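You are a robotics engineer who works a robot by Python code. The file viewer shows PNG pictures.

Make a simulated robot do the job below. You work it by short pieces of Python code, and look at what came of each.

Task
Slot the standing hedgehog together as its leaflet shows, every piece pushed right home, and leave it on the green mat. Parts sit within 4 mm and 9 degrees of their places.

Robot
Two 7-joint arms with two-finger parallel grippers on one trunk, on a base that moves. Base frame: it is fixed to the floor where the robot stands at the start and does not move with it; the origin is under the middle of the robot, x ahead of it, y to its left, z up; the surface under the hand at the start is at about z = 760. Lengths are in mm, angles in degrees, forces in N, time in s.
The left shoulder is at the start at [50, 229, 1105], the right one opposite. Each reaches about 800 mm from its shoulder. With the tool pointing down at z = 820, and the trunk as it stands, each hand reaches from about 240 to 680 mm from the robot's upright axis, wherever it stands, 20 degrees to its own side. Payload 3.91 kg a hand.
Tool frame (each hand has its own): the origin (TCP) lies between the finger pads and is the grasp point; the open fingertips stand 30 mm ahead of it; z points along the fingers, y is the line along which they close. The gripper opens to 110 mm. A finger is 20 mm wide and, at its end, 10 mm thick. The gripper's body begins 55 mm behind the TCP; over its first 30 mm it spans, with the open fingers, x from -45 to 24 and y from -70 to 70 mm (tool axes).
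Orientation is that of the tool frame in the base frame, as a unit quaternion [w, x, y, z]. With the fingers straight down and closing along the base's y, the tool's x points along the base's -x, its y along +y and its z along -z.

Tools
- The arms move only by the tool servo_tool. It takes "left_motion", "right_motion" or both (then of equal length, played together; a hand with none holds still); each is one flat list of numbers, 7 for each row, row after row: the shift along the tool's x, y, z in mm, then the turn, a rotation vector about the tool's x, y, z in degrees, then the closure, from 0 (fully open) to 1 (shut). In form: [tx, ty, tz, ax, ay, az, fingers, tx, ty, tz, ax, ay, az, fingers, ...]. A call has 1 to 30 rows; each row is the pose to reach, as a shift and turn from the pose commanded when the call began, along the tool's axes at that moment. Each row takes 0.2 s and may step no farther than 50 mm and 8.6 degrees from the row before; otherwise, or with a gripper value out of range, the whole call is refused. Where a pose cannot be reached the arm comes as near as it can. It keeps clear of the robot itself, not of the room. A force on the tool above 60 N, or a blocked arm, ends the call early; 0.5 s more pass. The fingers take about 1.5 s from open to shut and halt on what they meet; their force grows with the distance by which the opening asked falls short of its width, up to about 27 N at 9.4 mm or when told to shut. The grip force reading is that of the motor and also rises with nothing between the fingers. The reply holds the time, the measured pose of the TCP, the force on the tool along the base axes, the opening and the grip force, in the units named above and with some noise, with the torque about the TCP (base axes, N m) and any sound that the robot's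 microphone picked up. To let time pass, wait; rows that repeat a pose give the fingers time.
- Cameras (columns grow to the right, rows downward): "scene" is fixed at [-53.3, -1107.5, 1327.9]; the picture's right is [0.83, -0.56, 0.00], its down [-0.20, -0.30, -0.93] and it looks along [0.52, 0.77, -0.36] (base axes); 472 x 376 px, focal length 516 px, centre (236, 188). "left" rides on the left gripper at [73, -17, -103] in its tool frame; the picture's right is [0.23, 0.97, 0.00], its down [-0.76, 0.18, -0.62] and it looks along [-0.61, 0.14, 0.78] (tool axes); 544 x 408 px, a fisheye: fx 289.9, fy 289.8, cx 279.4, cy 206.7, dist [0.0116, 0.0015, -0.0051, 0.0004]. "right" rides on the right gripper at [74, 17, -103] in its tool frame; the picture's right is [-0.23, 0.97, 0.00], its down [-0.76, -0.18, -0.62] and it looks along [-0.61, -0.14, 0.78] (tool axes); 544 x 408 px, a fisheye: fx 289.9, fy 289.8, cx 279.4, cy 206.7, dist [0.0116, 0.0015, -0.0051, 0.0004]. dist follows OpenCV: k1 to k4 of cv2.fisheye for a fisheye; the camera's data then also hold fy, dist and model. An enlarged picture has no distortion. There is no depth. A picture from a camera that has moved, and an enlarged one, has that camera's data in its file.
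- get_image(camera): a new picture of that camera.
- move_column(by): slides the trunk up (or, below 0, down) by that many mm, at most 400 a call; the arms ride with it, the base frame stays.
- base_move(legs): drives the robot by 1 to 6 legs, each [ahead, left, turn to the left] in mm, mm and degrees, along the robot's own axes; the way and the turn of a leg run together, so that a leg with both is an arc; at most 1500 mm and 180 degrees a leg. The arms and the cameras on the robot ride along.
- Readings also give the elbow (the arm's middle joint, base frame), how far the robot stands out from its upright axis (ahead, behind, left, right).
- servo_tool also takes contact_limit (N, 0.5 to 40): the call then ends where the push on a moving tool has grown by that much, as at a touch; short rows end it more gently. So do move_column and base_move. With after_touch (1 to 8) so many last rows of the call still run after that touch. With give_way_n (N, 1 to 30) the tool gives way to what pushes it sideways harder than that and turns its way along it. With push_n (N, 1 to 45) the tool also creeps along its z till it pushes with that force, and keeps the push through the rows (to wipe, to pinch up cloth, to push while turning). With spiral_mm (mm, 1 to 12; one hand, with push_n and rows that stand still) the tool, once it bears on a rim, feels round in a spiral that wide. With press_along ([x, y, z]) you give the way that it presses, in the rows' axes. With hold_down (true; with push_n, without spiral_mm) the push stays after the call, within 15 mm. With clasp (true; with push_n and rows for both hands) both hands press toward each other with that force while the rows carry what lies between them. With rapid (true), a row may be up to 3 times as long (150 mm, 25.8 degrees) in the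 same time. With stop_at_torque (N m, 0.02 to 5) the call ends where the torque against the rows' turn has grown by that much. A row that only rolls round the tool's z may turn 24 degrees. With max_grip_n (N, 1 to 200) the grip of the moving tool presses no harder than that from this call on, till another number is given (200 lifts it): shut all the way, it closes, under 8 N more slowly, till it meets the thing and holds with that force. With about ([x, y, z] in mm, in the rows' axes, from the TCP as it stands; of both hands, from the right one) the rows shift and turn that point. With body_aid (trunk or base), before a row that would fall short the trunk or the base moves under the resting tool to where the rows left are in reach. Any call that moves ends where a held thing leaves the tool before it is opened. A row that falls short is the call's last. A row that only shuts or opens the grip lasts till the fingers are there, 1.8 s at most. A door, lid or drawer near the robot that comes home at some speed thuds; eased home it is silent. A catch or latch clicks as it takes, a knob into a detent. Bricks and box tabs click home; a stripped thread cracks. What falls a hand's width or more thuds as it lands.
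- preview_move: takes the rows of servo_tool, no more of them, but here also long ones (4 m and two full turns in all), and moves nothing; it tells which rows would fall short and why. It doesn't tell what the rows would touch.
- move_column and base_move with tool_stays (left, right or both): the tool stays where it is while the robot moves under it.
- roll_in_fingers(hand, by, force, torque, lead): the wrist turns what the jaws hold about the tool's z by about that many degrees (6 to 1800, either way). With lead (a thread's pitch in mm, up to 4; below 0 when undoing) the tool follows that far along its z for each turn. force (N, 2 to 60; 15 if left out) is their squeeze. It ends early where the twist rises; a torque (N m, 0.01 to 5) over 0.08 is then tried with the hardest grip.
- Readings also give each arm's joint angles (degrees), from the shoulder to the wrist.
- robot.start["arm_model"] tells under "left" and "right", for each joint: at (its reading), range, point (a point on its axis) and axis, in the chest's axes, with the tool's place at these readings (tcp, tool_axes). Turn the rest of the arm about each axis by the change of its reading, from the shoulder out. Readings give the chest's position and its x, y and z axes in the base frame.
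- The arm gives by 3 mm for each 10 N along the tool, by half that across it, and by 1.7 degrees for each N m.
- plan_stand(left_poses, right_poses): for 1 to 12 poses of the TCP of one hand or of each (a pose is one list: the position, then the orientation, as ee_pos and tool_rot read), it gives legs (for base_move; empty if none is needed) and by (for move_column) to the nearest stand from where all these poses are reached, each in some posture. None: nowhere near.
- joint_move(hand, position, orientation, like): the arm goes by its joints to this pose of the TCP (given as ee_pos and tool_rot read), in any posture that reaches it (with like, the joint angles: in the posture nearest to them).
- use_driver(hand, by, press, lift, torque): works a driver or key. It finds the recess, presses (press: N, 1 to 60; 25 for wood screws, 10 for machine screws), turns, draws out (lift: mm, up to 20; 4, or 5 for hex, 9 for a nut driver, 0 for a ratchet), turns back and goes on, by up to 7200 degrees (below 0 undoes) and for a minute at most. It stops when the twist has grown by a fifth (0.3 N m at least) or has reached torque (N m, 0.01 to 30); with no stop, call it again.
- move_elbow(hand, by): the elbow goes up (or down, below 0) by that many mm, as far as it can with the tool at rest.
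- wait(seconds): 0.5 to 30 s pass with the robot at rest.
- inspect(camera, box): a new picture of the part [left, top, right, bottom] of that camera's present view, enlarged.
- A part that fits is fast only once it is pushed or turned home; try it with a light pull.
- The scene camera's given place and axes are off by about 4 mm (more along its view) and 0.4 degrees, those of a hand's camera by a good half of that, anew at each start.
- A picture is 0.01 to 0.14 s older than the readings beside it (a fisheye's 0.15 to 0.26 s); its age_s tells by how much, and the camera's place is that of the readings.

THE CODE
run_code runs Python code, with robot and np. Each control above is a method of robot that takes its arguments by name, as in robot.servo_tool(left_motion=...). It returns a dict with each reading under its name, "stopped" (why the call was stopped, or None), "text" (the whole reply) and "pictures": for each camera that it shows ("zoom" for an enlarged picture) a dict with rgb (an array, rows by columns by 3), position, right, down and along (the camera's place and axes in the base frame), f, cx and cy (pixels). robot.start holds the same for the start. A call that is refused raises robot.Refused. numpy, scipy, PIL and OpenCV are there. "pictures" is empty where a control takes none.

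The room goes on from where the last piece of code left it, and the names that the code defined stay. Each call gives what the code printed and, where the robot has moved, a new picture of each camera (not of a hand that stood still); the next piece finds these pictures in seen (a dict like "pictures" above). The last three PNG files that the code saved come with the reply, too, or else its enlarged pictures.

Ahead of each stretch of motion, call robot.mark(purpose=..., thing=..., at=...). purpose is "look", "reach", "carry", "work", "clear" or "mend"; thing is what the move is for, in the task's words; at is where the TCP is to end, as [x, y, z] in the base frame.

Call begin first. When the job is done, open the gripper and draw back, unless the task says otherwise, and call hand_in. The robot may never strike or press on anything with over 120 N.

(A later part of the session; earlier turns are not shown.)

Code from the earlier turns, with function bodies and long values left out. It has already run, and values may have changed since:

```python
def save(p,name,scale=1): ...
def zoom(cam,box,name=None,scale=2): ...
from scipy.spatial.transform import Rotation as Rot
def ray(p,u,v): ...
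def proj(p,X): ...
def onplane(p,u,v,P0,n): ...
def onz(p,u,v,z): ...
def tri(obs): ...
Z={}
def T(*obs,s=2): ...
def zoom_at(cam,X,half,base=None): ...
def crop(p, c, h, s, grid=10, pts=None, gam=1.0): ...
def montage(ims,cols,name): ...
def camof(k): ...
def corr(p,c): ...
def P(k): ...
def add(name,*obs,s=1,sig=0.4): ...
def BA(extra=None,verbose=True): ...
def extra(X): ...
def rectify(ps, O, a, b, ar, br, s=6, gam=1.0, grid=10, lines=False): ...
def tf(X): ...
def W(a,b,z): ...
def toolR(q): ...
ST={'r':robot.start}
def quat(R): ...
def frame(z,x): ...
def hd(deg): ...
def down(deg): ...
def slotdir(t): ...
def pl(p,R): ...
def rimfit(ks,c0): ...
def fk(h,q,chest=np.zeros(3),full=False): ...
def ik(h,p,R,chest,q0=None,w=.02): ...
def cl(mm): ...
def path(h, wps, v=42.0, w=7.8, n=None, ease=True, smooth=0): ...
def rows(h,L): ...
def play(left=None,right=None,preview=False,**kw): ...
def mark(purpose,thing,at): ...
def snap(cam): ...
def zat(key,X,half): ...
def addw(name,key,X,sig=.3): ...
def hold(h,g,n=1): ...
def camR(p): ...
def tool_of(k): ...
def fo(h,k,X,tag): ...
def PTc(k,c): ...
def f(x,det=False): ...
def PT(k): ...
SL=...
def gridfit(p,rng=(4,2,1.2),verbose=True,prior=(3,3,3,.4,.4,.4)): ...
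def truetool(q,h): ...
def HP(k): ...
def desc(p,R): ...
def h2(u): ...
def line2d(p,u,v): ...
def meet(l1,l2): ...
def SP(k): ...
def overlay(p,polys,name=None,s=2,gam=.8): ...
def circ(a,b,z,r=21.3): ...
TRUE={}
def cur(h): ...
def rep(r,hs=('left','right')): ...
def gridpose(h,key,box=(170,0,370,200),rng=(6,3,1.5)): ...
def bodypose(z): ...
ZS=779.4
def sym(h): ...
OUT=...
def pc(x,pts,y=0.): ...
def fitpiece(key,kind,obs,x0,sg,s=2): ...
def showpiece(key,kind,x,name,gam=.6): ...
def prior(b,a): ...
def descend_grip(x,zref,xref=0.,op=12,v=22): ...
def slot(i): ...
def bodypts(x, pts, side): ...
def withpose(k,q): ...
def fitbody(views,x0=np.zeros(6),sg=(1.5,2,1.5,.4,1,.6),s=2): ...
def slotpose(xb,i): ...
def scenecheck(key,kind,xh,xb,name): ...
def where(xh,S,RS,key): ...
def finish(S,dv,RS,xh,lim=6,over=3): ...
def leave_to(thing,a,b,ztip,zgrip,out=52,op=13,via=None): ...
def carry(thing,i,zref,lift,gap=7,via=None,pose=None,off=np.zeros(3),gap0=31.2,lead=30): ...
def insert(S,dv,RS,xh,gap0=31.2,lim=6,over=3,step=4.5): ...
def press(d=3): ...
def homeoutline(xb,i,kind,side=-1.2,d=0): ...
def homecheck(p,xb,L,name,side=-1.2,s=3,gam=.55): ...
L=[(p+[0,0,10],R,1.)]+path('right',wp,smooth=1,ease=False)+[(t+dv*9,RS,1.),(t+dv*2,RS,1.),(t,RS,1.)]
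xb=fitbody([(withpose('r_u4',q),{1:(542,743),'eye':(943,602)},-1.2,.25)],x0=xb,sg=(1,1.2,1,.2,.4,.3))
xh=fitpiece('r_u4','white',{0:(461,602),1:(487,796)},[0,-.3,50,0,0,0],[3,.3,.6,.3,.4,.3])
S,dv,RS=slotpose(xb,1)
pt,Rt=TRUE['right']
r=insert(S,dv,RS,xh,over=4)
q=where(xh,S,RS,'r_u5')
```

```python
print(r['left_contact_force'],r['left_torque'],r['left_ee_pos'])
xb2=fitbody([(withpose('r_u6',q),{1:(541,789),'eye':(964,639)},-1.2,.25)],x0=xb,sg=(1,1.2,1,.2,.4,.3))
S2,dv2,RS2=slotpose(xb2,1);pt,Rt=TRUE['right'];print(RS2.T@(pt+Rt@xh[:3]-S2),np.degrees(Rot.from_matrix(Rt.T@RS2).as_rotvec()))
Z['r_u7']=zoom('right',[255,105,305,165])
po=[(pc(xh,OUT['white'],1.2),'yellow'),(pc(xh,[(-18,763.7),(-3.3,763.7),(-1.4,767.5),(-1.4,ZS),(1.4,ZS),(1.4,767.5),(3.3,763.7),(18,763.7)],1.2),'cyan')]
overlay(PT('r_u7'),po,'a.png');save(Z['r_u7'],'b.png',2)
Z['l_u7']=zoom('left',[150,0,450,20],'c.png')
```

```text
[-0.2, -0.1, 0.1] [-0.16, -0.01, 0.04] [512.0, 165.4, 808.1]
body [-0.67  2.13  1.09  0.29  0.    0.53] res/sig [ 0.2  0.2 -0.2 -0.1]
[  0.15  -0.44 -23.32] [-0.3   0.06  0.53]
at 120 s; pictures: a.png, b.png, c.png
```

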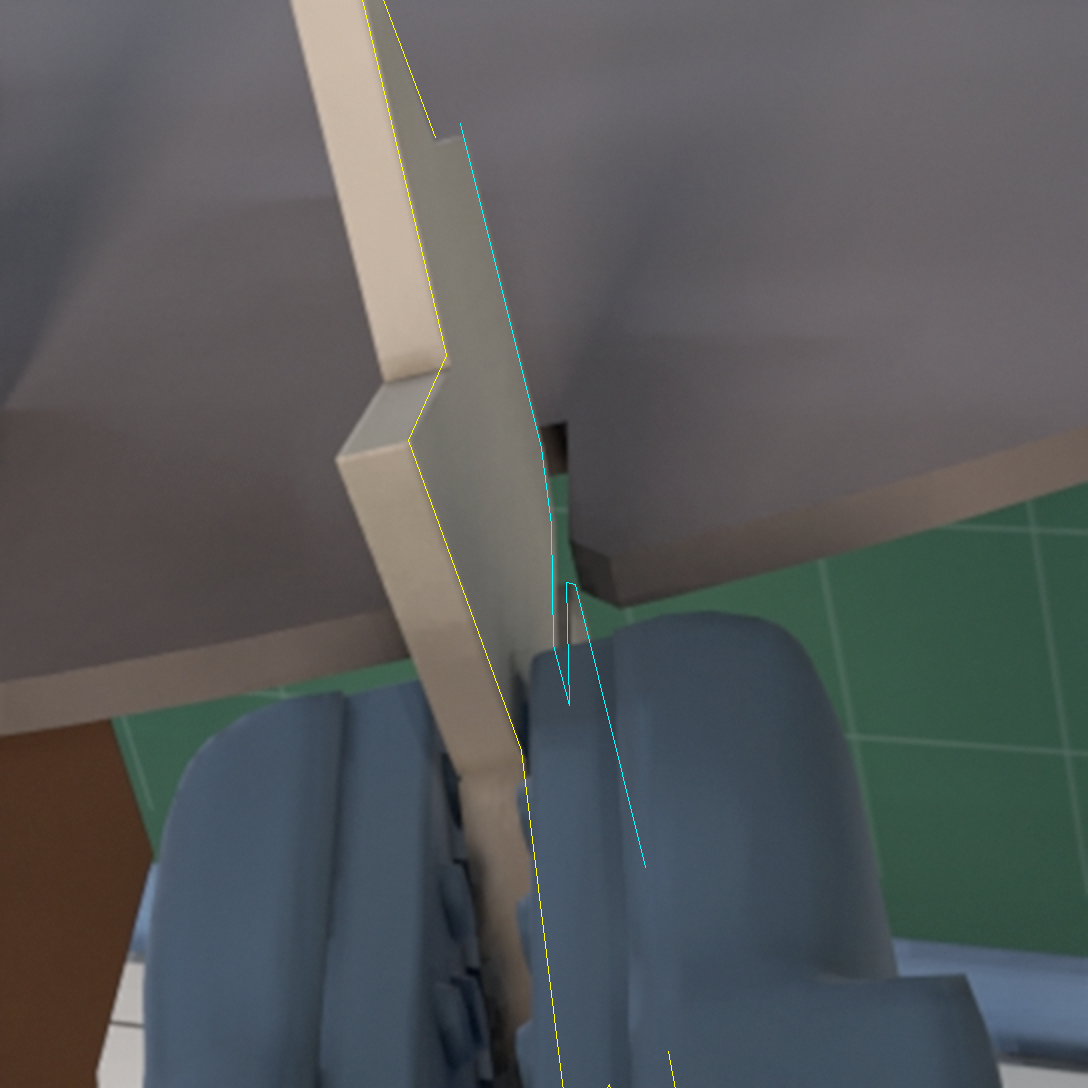

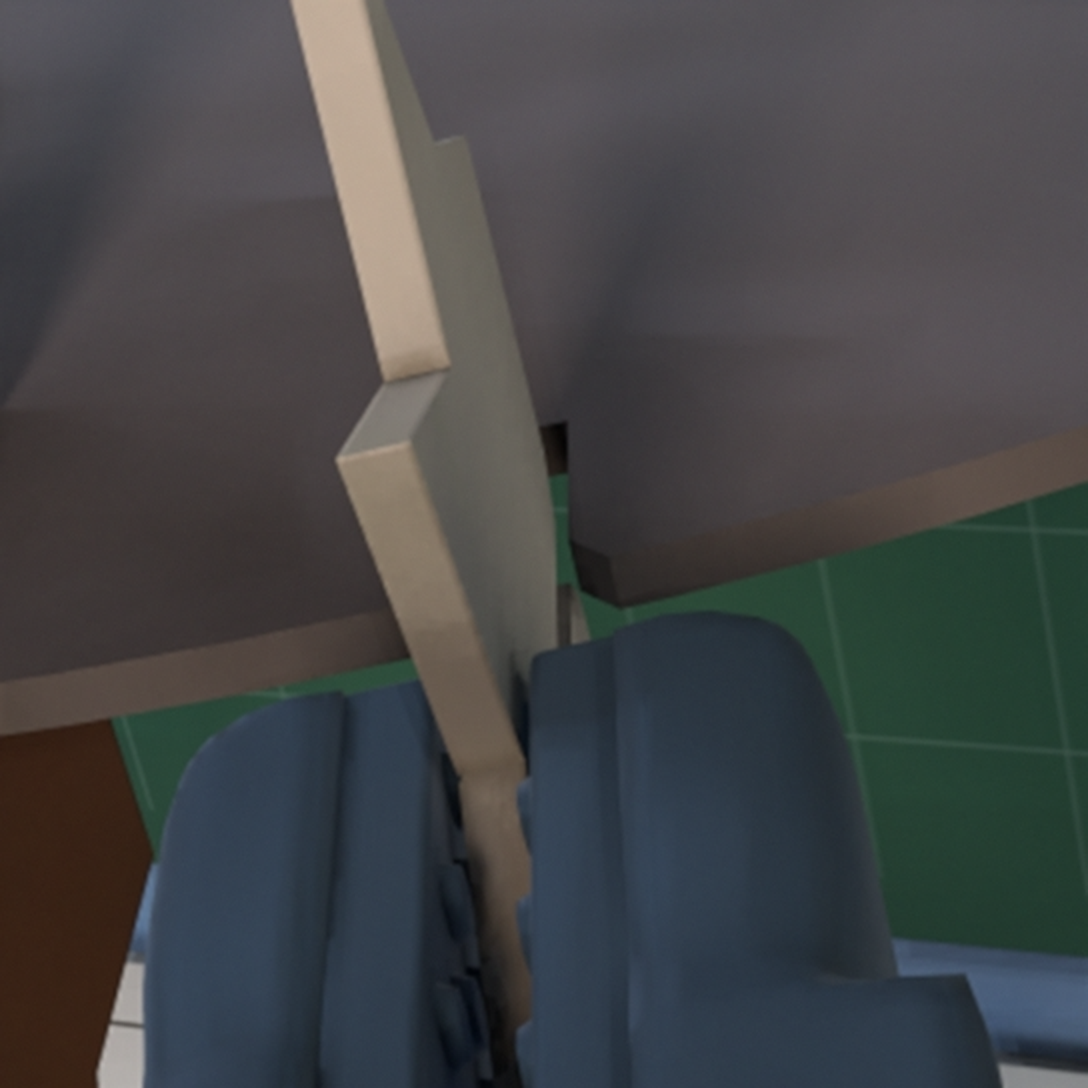

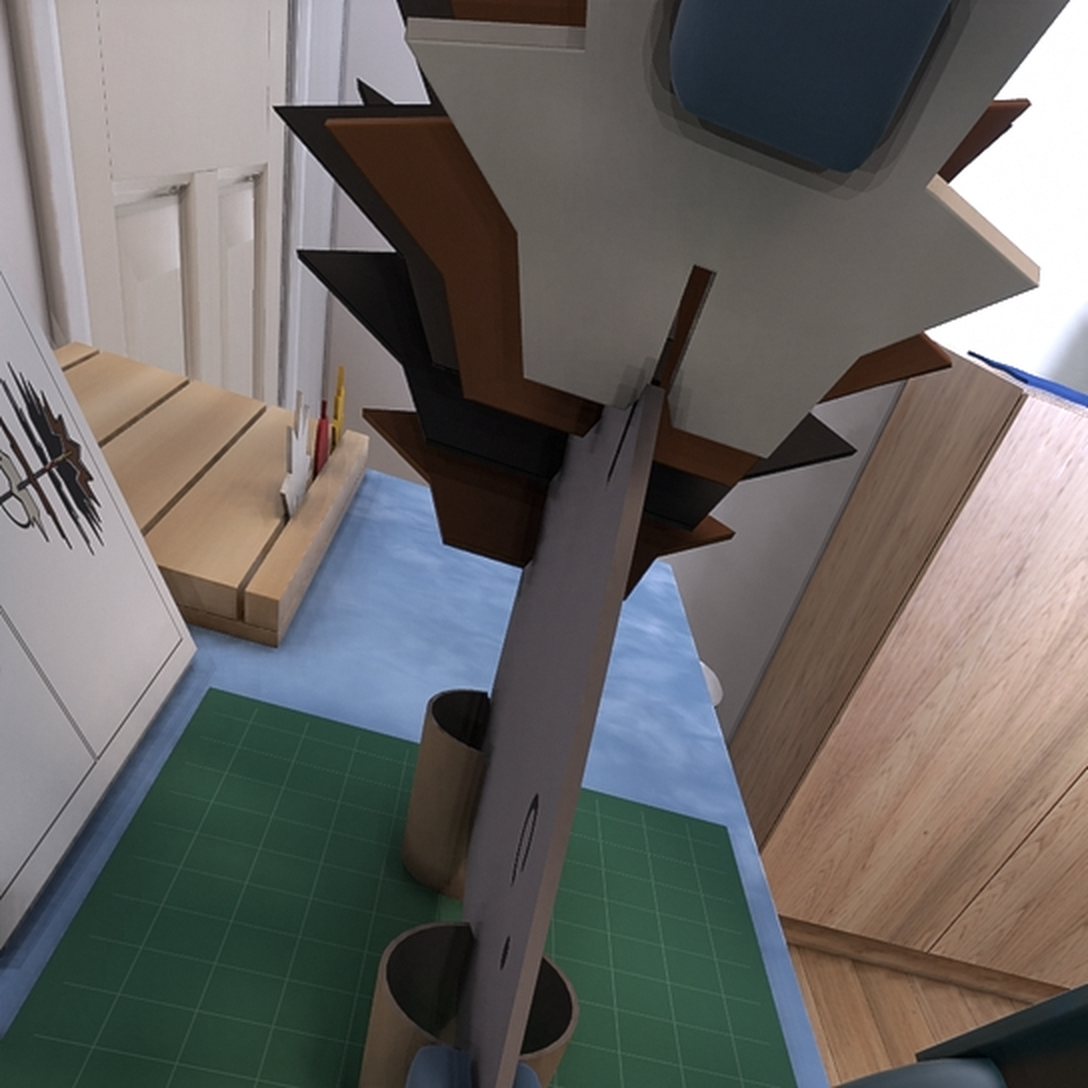

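```python
S=(S+S2)/2
r=finish(S,dv,RS,xh,lim=8,over=4)
q=where(xh,S,RS,'r_u8')
Z['l_u8']=zoom('left',[150,0,450,20],'c.png')
```

```text
t 122.1 stopped: stopped in row 6 (right hand): the force on the tool changed by as much as was asked; the commanded pose now lies on the row's line, as far along as the tool got
  right tf [518.57  97.71 933.3 ] z [0.006, -0.508, -0.861] F [-0.07 -1.7   0.7 ] Tq [-0.05, -0.02, 0.02] open 2.3 gf 27.0 q [ 110.  -18. -107.   86.  -66.  100.  -87.]
gridfit n 357 med res 0.047 shift [-1.2   2.3  -0.42] rot [-0.06  0.15 -0.16]
right grid p [515.    98.9  933.89]  x [-0.9998, -0.0184, -0.0016] z [0.0107, -0.5087, -0.8609]
piece ref from slot bottom (x,y,depth short) [ 0.21  0.74 10.76]
at 122 s; pictures: scene, right, c.png
```

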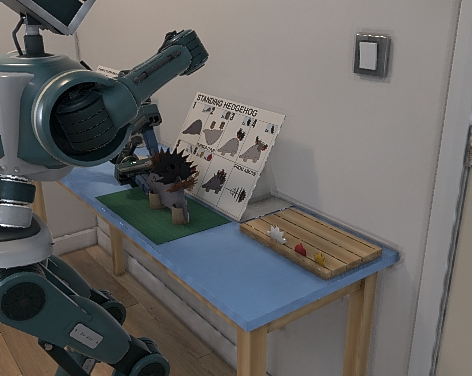

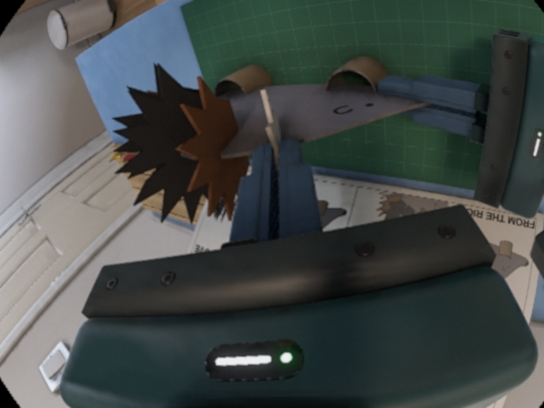

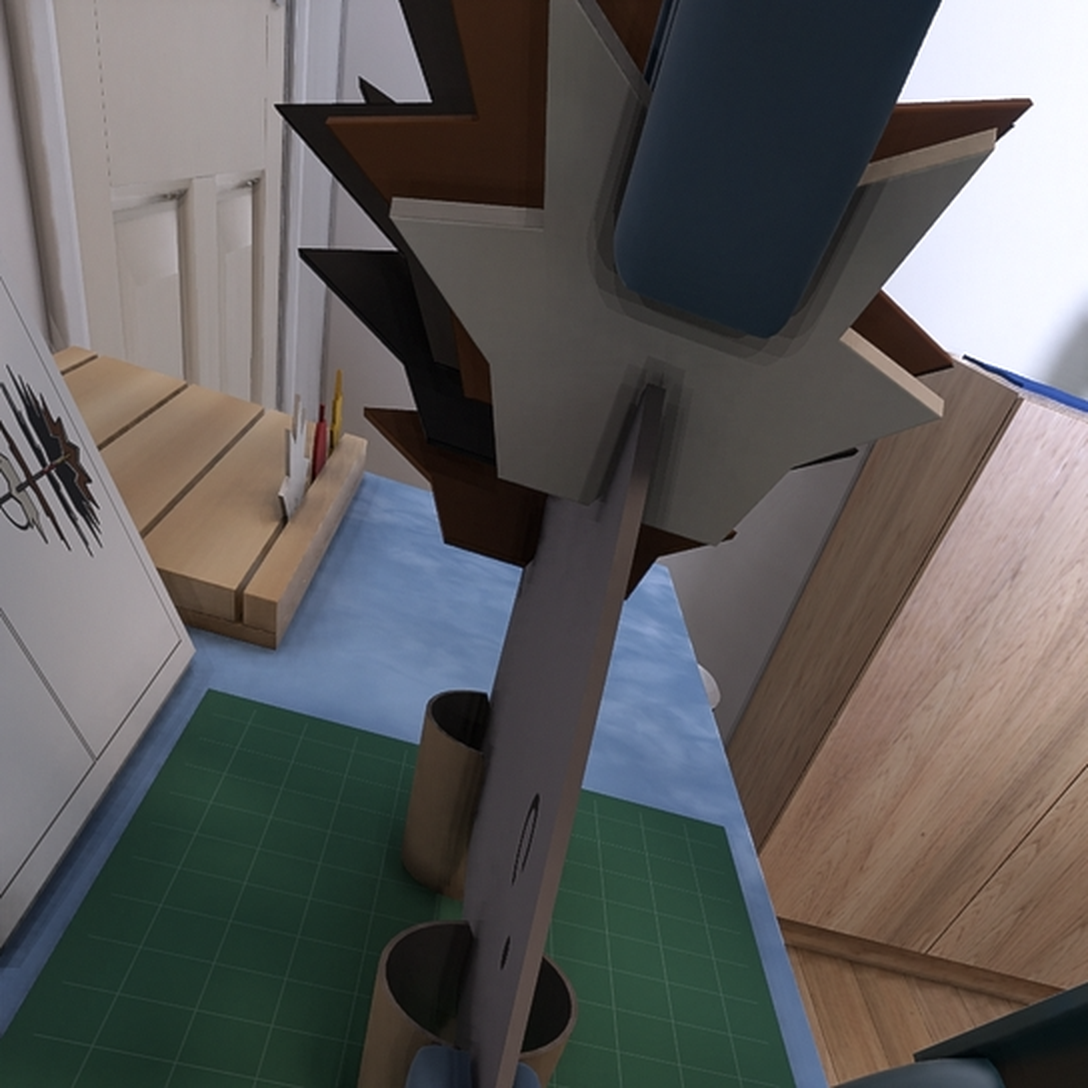

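```python
r=finish(S-RS[:,1]*.4,dv,RS,xh,lim=8,over=4.5)
q=where(xh,S,RS,'r_u9')
Z['l_u9']=zoom('left',[150,0,450,20],'c.png')
```

```text
t 123.9 stopped: stopped in row 5 (right hand): the force on the tool changed by as much as was asked; the commanded pose now lies on the row's line, as far along as the tool got
  right tf [517.02  91.77 924.2 ] z [0.002, -0.508, -0.862] F [ 1.35 -1.26 -0.5 ] Tq [-0.04, -0.06, 0.02] open 2.3 gf 26.4 q [ 109.  -17. -108.   87.  -67.   98.  -87.]
gridfit n 336 med res 0.019 shift [-2.45  2.09 -0.2 ] rot [-0.25  0.08 -0.09]
right grid p [515.2   92.98 924.06]  x [-0.9998, -0.0176, -0.0009] z [0.0097, -0.5073, -0.8617]
piece ref from slot bottom (x,y,depth short) [ 0.1   0.66 -0.72]
at 124 s; pictures: scene, right, c.png
```

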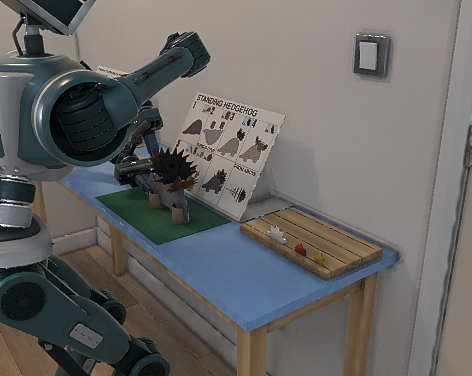

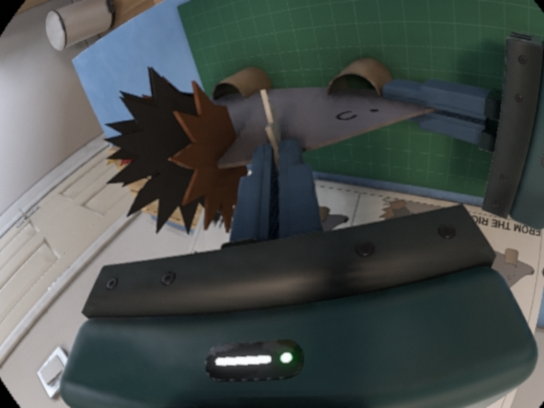

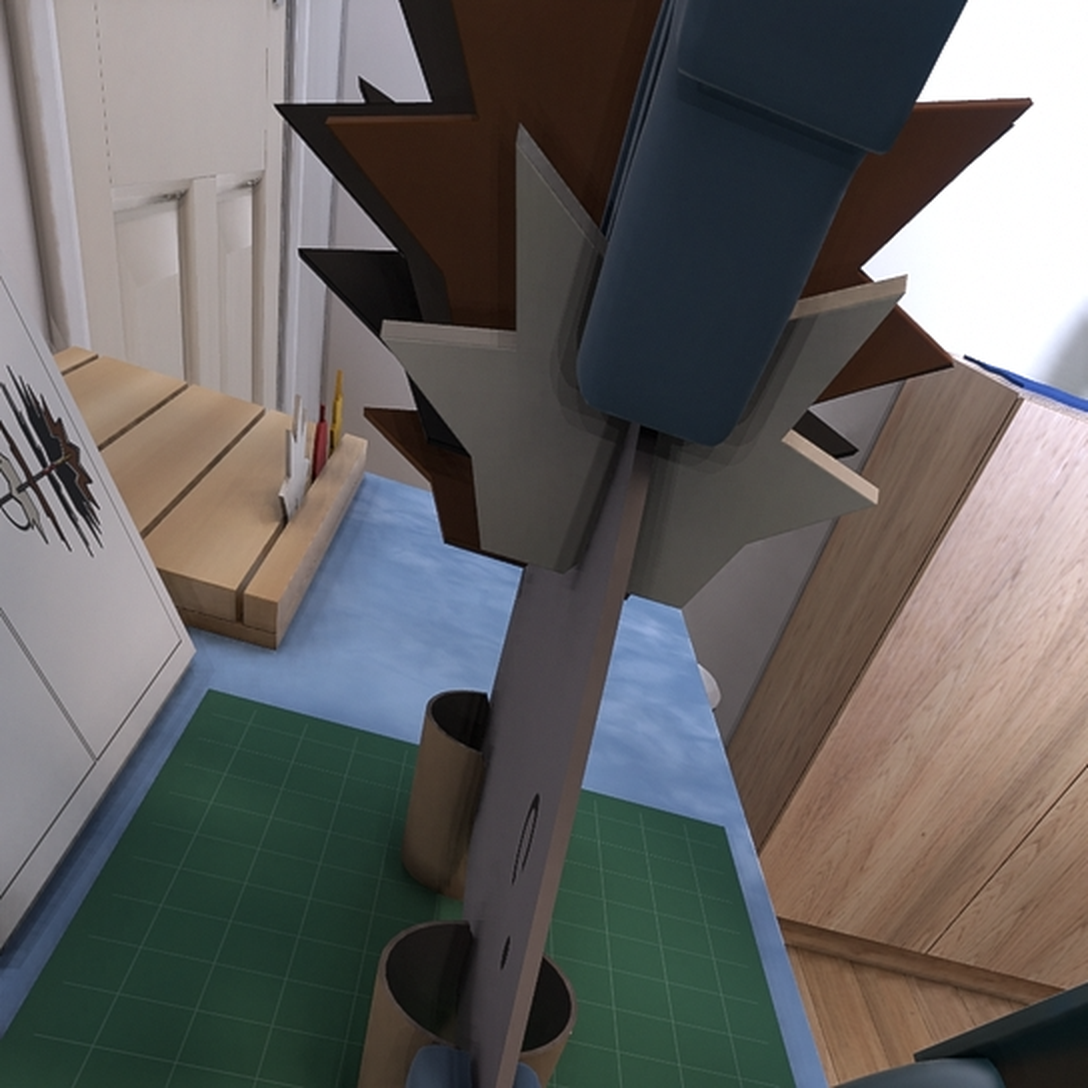

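```python
via=[(W(517,95,1008),frame(-slotdir(-20),hd(178)),cl(18)),(W(530,-20,1018),frame(-slotdir(-6),hd(160)),cl(20)),(W(590,-200,965),down(115),cl(22))]
L=leave_to('second white spine piece',622.5,-294.5,817,829,out=45,via=via)
Z['r_v1']=zoom('right',[200,0,360,190],'a.png')
Z['l_v1']=zoom('left',[150,0,450,20],'c.png')
```

```text
t 124.5 stopped: None
  right tf [516.94  92.18 924.6 ] z [0.002, -0.508, -0.862] F [-0.71 -0.27  0.  ] Tq [0.01, -0.01, -0.01] open 13.1 gf 0.0 q [ 110.  -17. -108.   87.  -67.   98.  -87.]
t 128.4 stopped: None
  right tf [ 623.65 -296.26  865.1 ] z [0.004, 0.004, -1.0] F [-0.48  0.52 -0.4 ] Tq [-0.03, 0.0, -0.01] open 22.4 gf 0.1 q [ 106.   62. -119.  105.  -87.   73.  -51.]
at 128 s; pictures: scene, right, a.png, c.png
```

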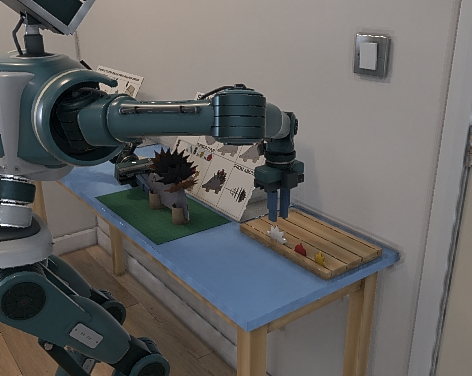

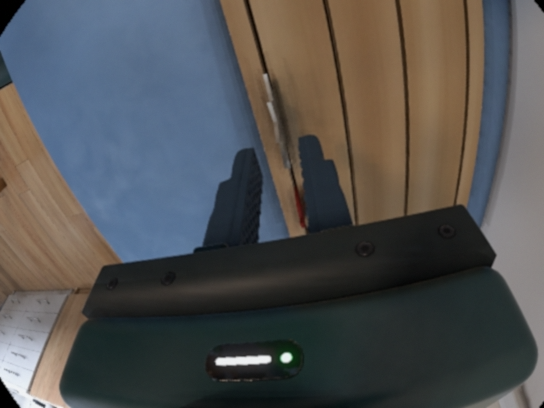

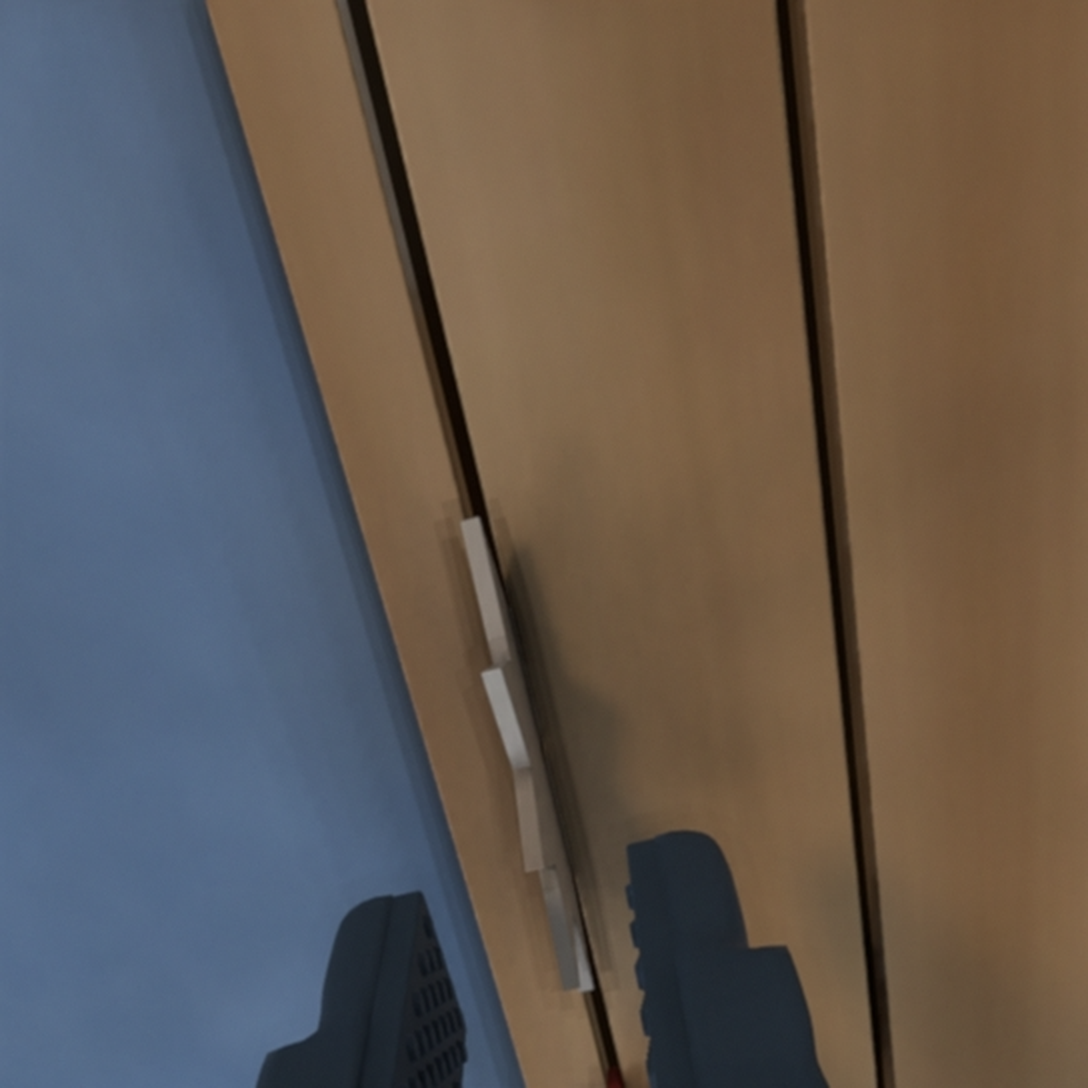

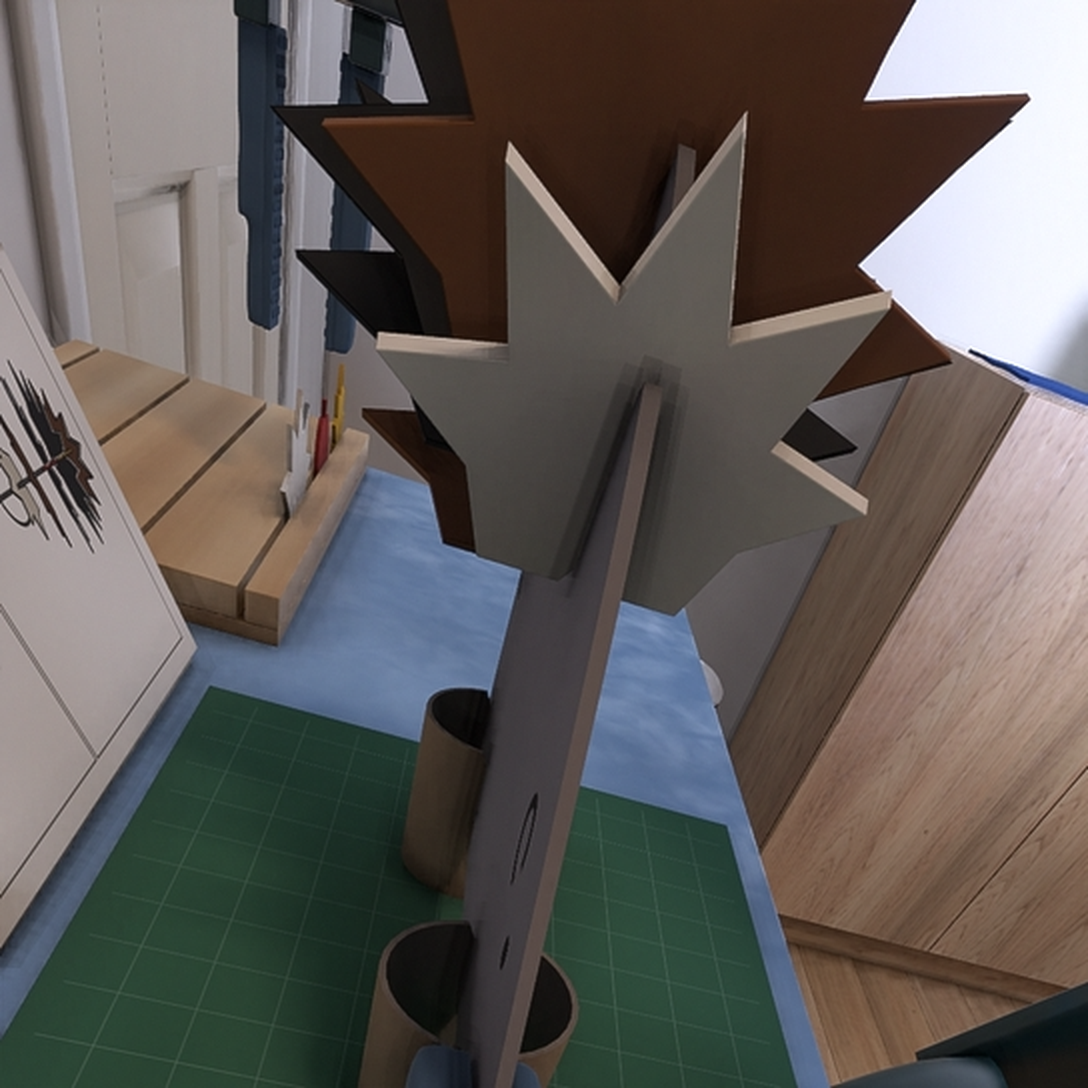

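```python
x0=prior(-294.5,622.5);x0[2]+=1;print(x0)
xk=fitpiece('r_v1','white',{0:(470,519),1:(491,671),2:(533,869),3:(570,989),4:(585,990)},x0,[5,5,.6,3,.4,.7])
descend_grip(xk,50.5)
xb=np.array([-.15,1.4,.5,.2,.05,.47])
L=carry('second white spine piece',6,50.5,55,lead=25)
if L is None:
    q=gridpose('right','r_v3',box=(150,0,400,230))
    Z['r_v4']=zoom('right',[210,0,350,190],'a.png')
    Z['s_v4']=zoom('scene',[150,145,240,235])
```

```text
[ 1.39 -1.53 86.7   0.25 -0.24 -0.19]
piece in tool [-0.29 -1.04 86.33 -0.18 -0.35  0.24] res [ 0.04  0.1  -0.08 -0.02  0.03  0.03  0.04 -0.08 -0.02 -0.06]
t 130.5 stopped: None
  right tf [ 622.46 -296.11  828.7 ] z [0.006, 0.006, -1.0] F [ 1.41  0.14 -0.6 ] Tq [-0.03, -0.03, -0.02] open 1.9 gf 27.1 q [ 101.   61. -120.  104.  -90.   69.  -51.]
t 136.7 stopped: None
  right tf [ 518.34 -131.39  867.1 ] z [-0.004, 0.916, -0.401] F [-0.09  0.2  -0.2 ] Tq [-0.02, 0.02, -0.01] open 1.9 gf 26.8 q [  -1.   46.   -7.  119.  -72.   75. -157.]
gridfit n 429 med res 0.04 shift [ 1.99 -5.   -0.94] rot [ 0.43  0.11 -0.15]
right grid p [ 516.5  -135.06  868.27]  x [-1.0, -0.0086, 0.0011] z [-0.0083, 0.9158, -0.4016]
at 137 s; pictures: scene, right, a.png
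```

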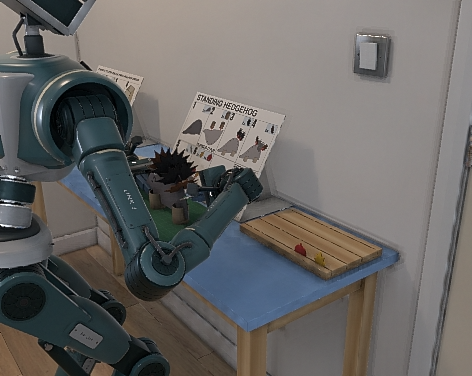

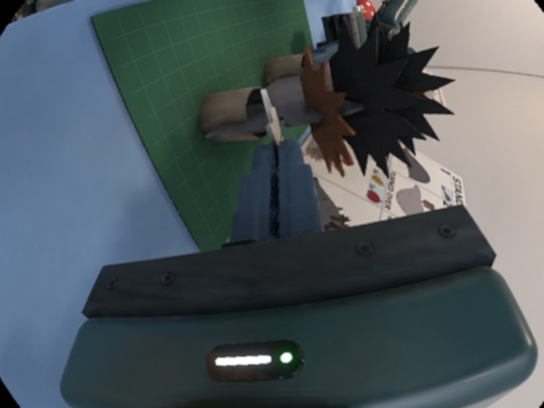

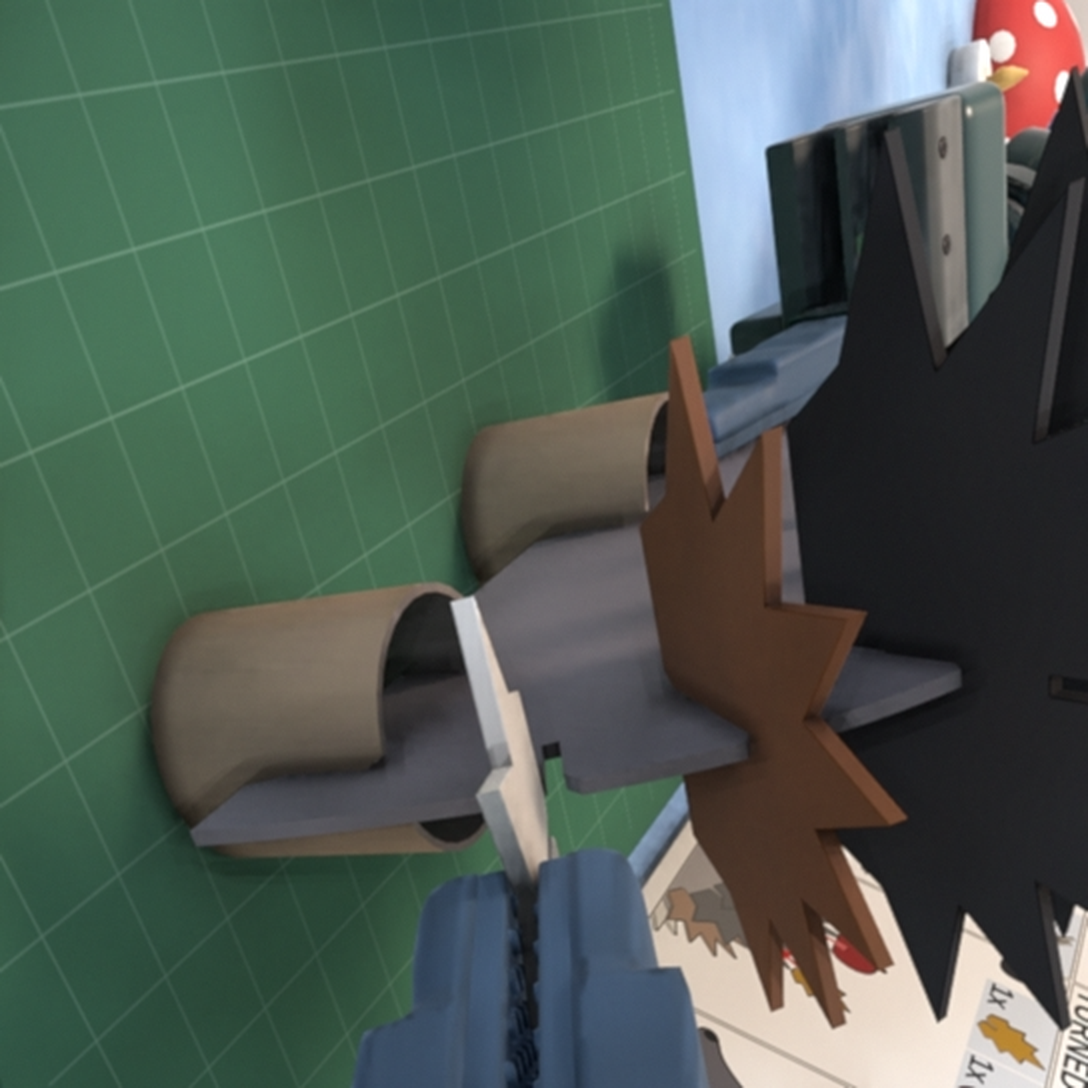

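```python
print(ST['r']['right_elbow'],ST['r']['left_ee_pos'],ST['r']['left_contact_force'])
xb=fitbody([(withpose('r_v4',q),{6:(551,743),'rear':(191,833)},-1.2,.25)],x0=xb,sg=(1,1.2,1,.2,.4,.3))
xh=fitpiece('r_v4','white',{0:(463,599),1:(489,795)},[0,-.3,50.6,0,0,0],[3,.3,.6,.3,.4,.3])
S,dv,RS=slotpose(xb,6);pt,Rt=TRUE['right']
print('slot bottom in tool',Rt.T@(S-pt),'turn',np.degrees(Rot.from_matrix(Rt.T@RS).as_rotvec()))
scenecheck('s_v4','white',xh,xb,'a.png')
```

```text
[261.2, -400.5, 885.2] [510.6, 167.1, 809.2] [-0.2, -0.5, 1.1]
body [-0.59  1.31  0.69  0.17 -0.    0.44] res/sig [-0.2  0.3  0.2 -0.2]
piece in tool [-0.88 -0.39 50.26 -0.06  0.32 -0.03] res [ 0.03  0.19  0.01 -0.23]
slot bottom in tool [-1.78  1.44 91.46] turn [-0.34 -0.08 -0.04]
at 137 s; pictures: a.png
```

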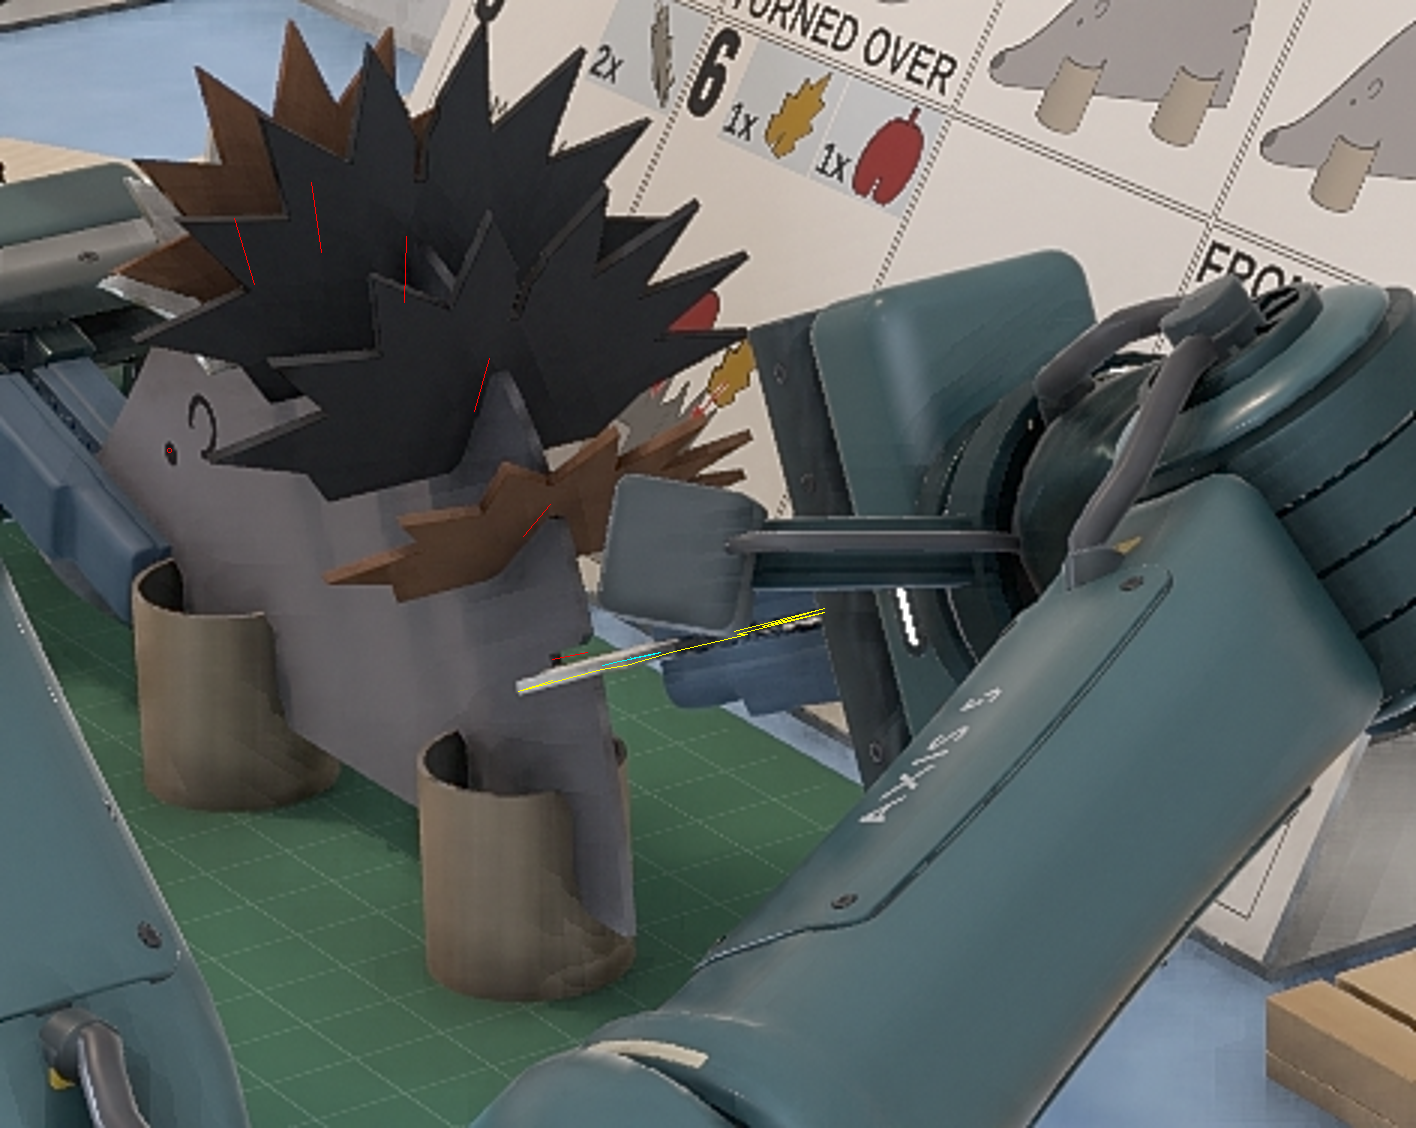

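```python
mark('work','second white spine piece',S+dv*50.3)
r=insert(S,dv,RS,xh,over=4.5,lim=7)
print(r['left_contact_force'])
q=where(xh,S,RS,'r_v5')
Z['r_v6']=zoom('right',[210,0,350,190],'a.png');Z['s_v6']=zoom('scene',[140,150,220,230],'b.png')
```

```text
start offset [  0.85  -1.59 -41.2 ] turn [-0. -0. -0.]
t 138.9 stopped: stopped in row 9 (right hand): the force on the tool changed by as much as was asked; the commanded pose now lies on the row's line, as far along as the tool got
  right tf [ 517.97 -104.95  857.2 ] z [-0.004, 0.916, -0.401] F [-0.38  0.52 -0.7 ] Tq [0.01, -0.01, -0.05] open 1.9 gf 27.3 q [   0.   43.  -12.  120.  -77.   73. -155.]
[-0.4, 0.5, 0.7]
gridfit n 420 med res 0.031 shift [ 0.02 -4.4   0.08] rot [ 0.22 -0.05 -0.04]
right grid p [ 517.48 -108.29  857.19]  x [-1.0, -0.0077, 0.0025] z [-0.008, 0.9154, -0.4025]
piece ref from slot bottom (x,y,depth short) [-0.35 -1.2  12.24]
at 139 s; pictures: scene, right, a.png, b.png
```

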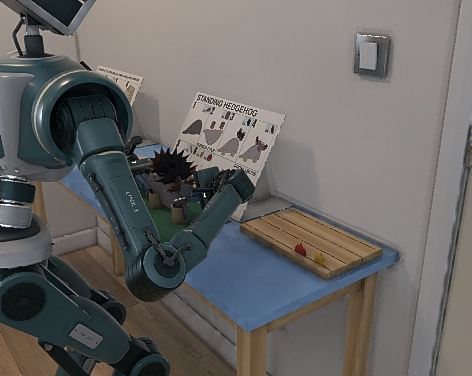

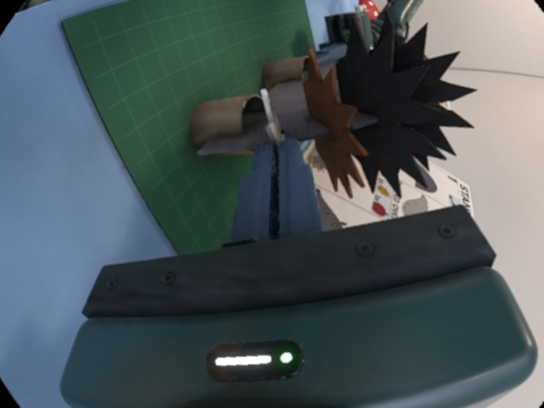

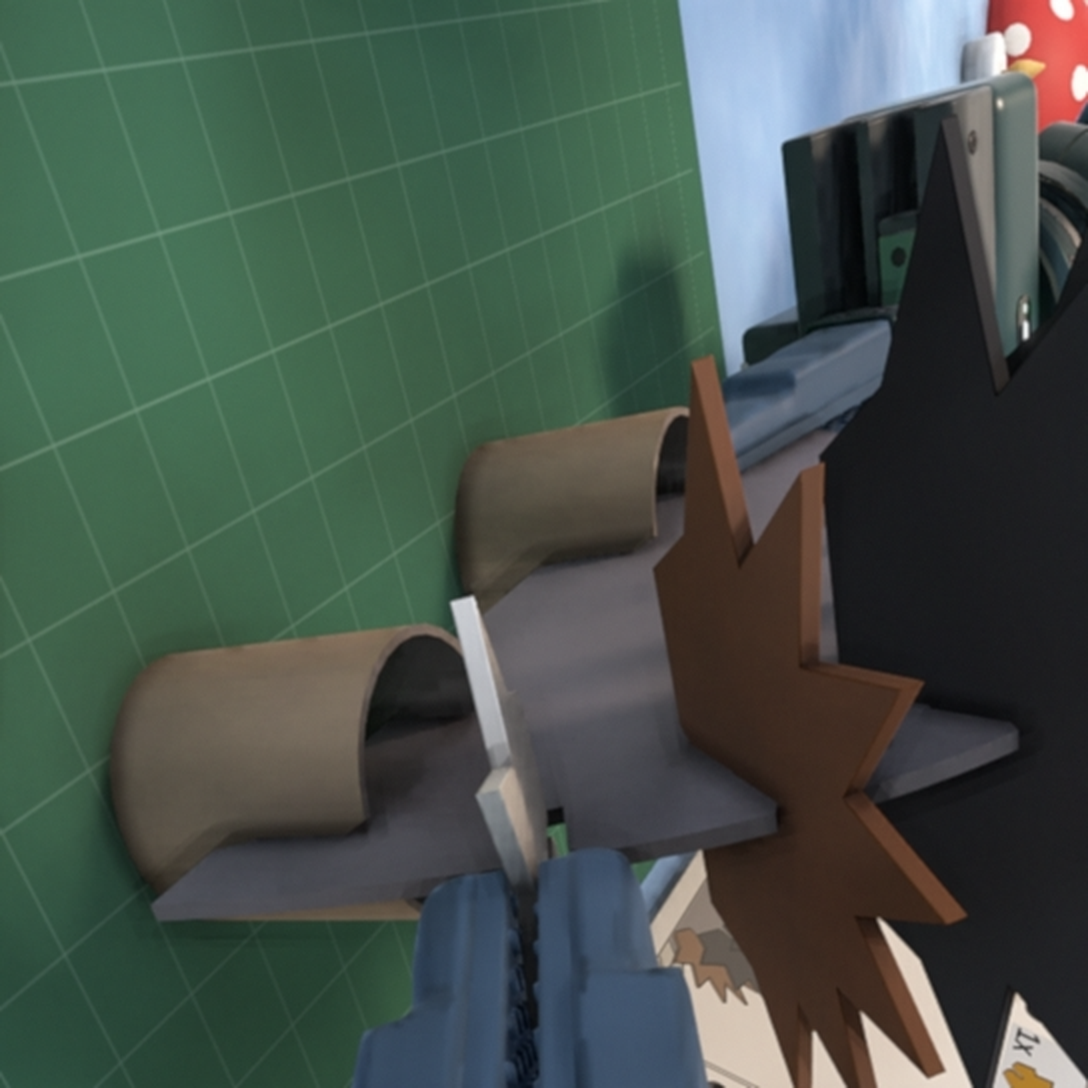

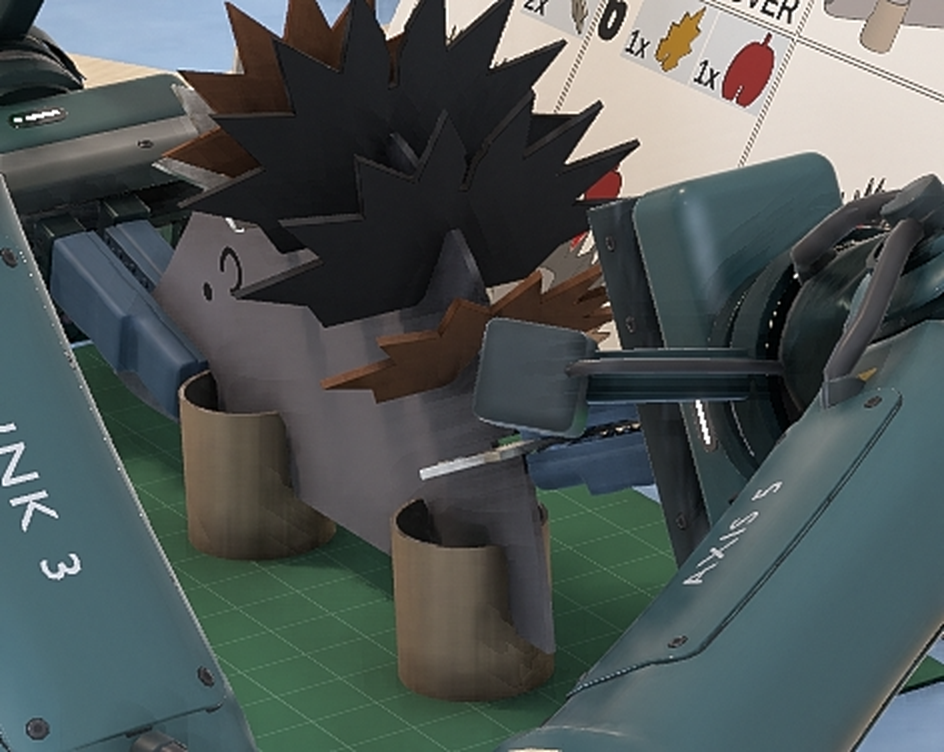

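```python
A6,B6,t6=SL[6];c6=(A6-1.3*np.cos(np.radians(t6)),B6+1.3*np.sin(np.radians(t6)))
xb=fitbody([(withpose('r_v6',q),{c6:(563,807),'rear':(151,905)},-1.2,.25)],x0=xb,sg=(1,.8,.8,.2,.4,.3))
S,dv,RS=slotpose(xb,6);pt,Rt=TRUE['right'];print(RS.T@(pt+Rt@xh[:3]-S))
r=finish(S+RS[:,1]*.2,dv,RS,xh,lim=7,over=4.5)
print(r['left_contact_force'])
q=where(xh,S,RS,'r_v7')
Z['r_v8']=zoom('right',[210,0,350,190],'a.png');Z['s_v8']=zoom('scene',[140,150,220,230],'b.png')
```

```text
body [-0.72  2.82  1.17  0.19  0.14  0.39] res/sig [ 0.1 -0.2 -0.4  0.5]
[ -0.58  -2.22 -13.45]
t 140.6 stopped: None
  right tf [517.55 -89.21 853.1 ] z [-0.008, 0.916, -0.401] F [-0.05 -3.6  -0.9 ] Tq [-0.11, -0.02, -0.05] open 1.9 gf 26.9 q [   2.   42.  -15.  120.  -80.   72. -154.]
[-0.7, 4.4, 0.0]
gridfit n 408 med res 0.035 shift [ 0.12 -3.99  0.06] rot [ 0.35 -0.03 -0.11]
right grid p [516.95 -92.11 854.06]  x [-0.9999, -0.0132, 0.0008] z [-0.0124, 0.9143, -0.4049]
piece ref from slot bottom (x,y,depth short) [ 0.06  1.18 -2.65]
at 141 s; pictures: scene, right, a.png, b.png
```

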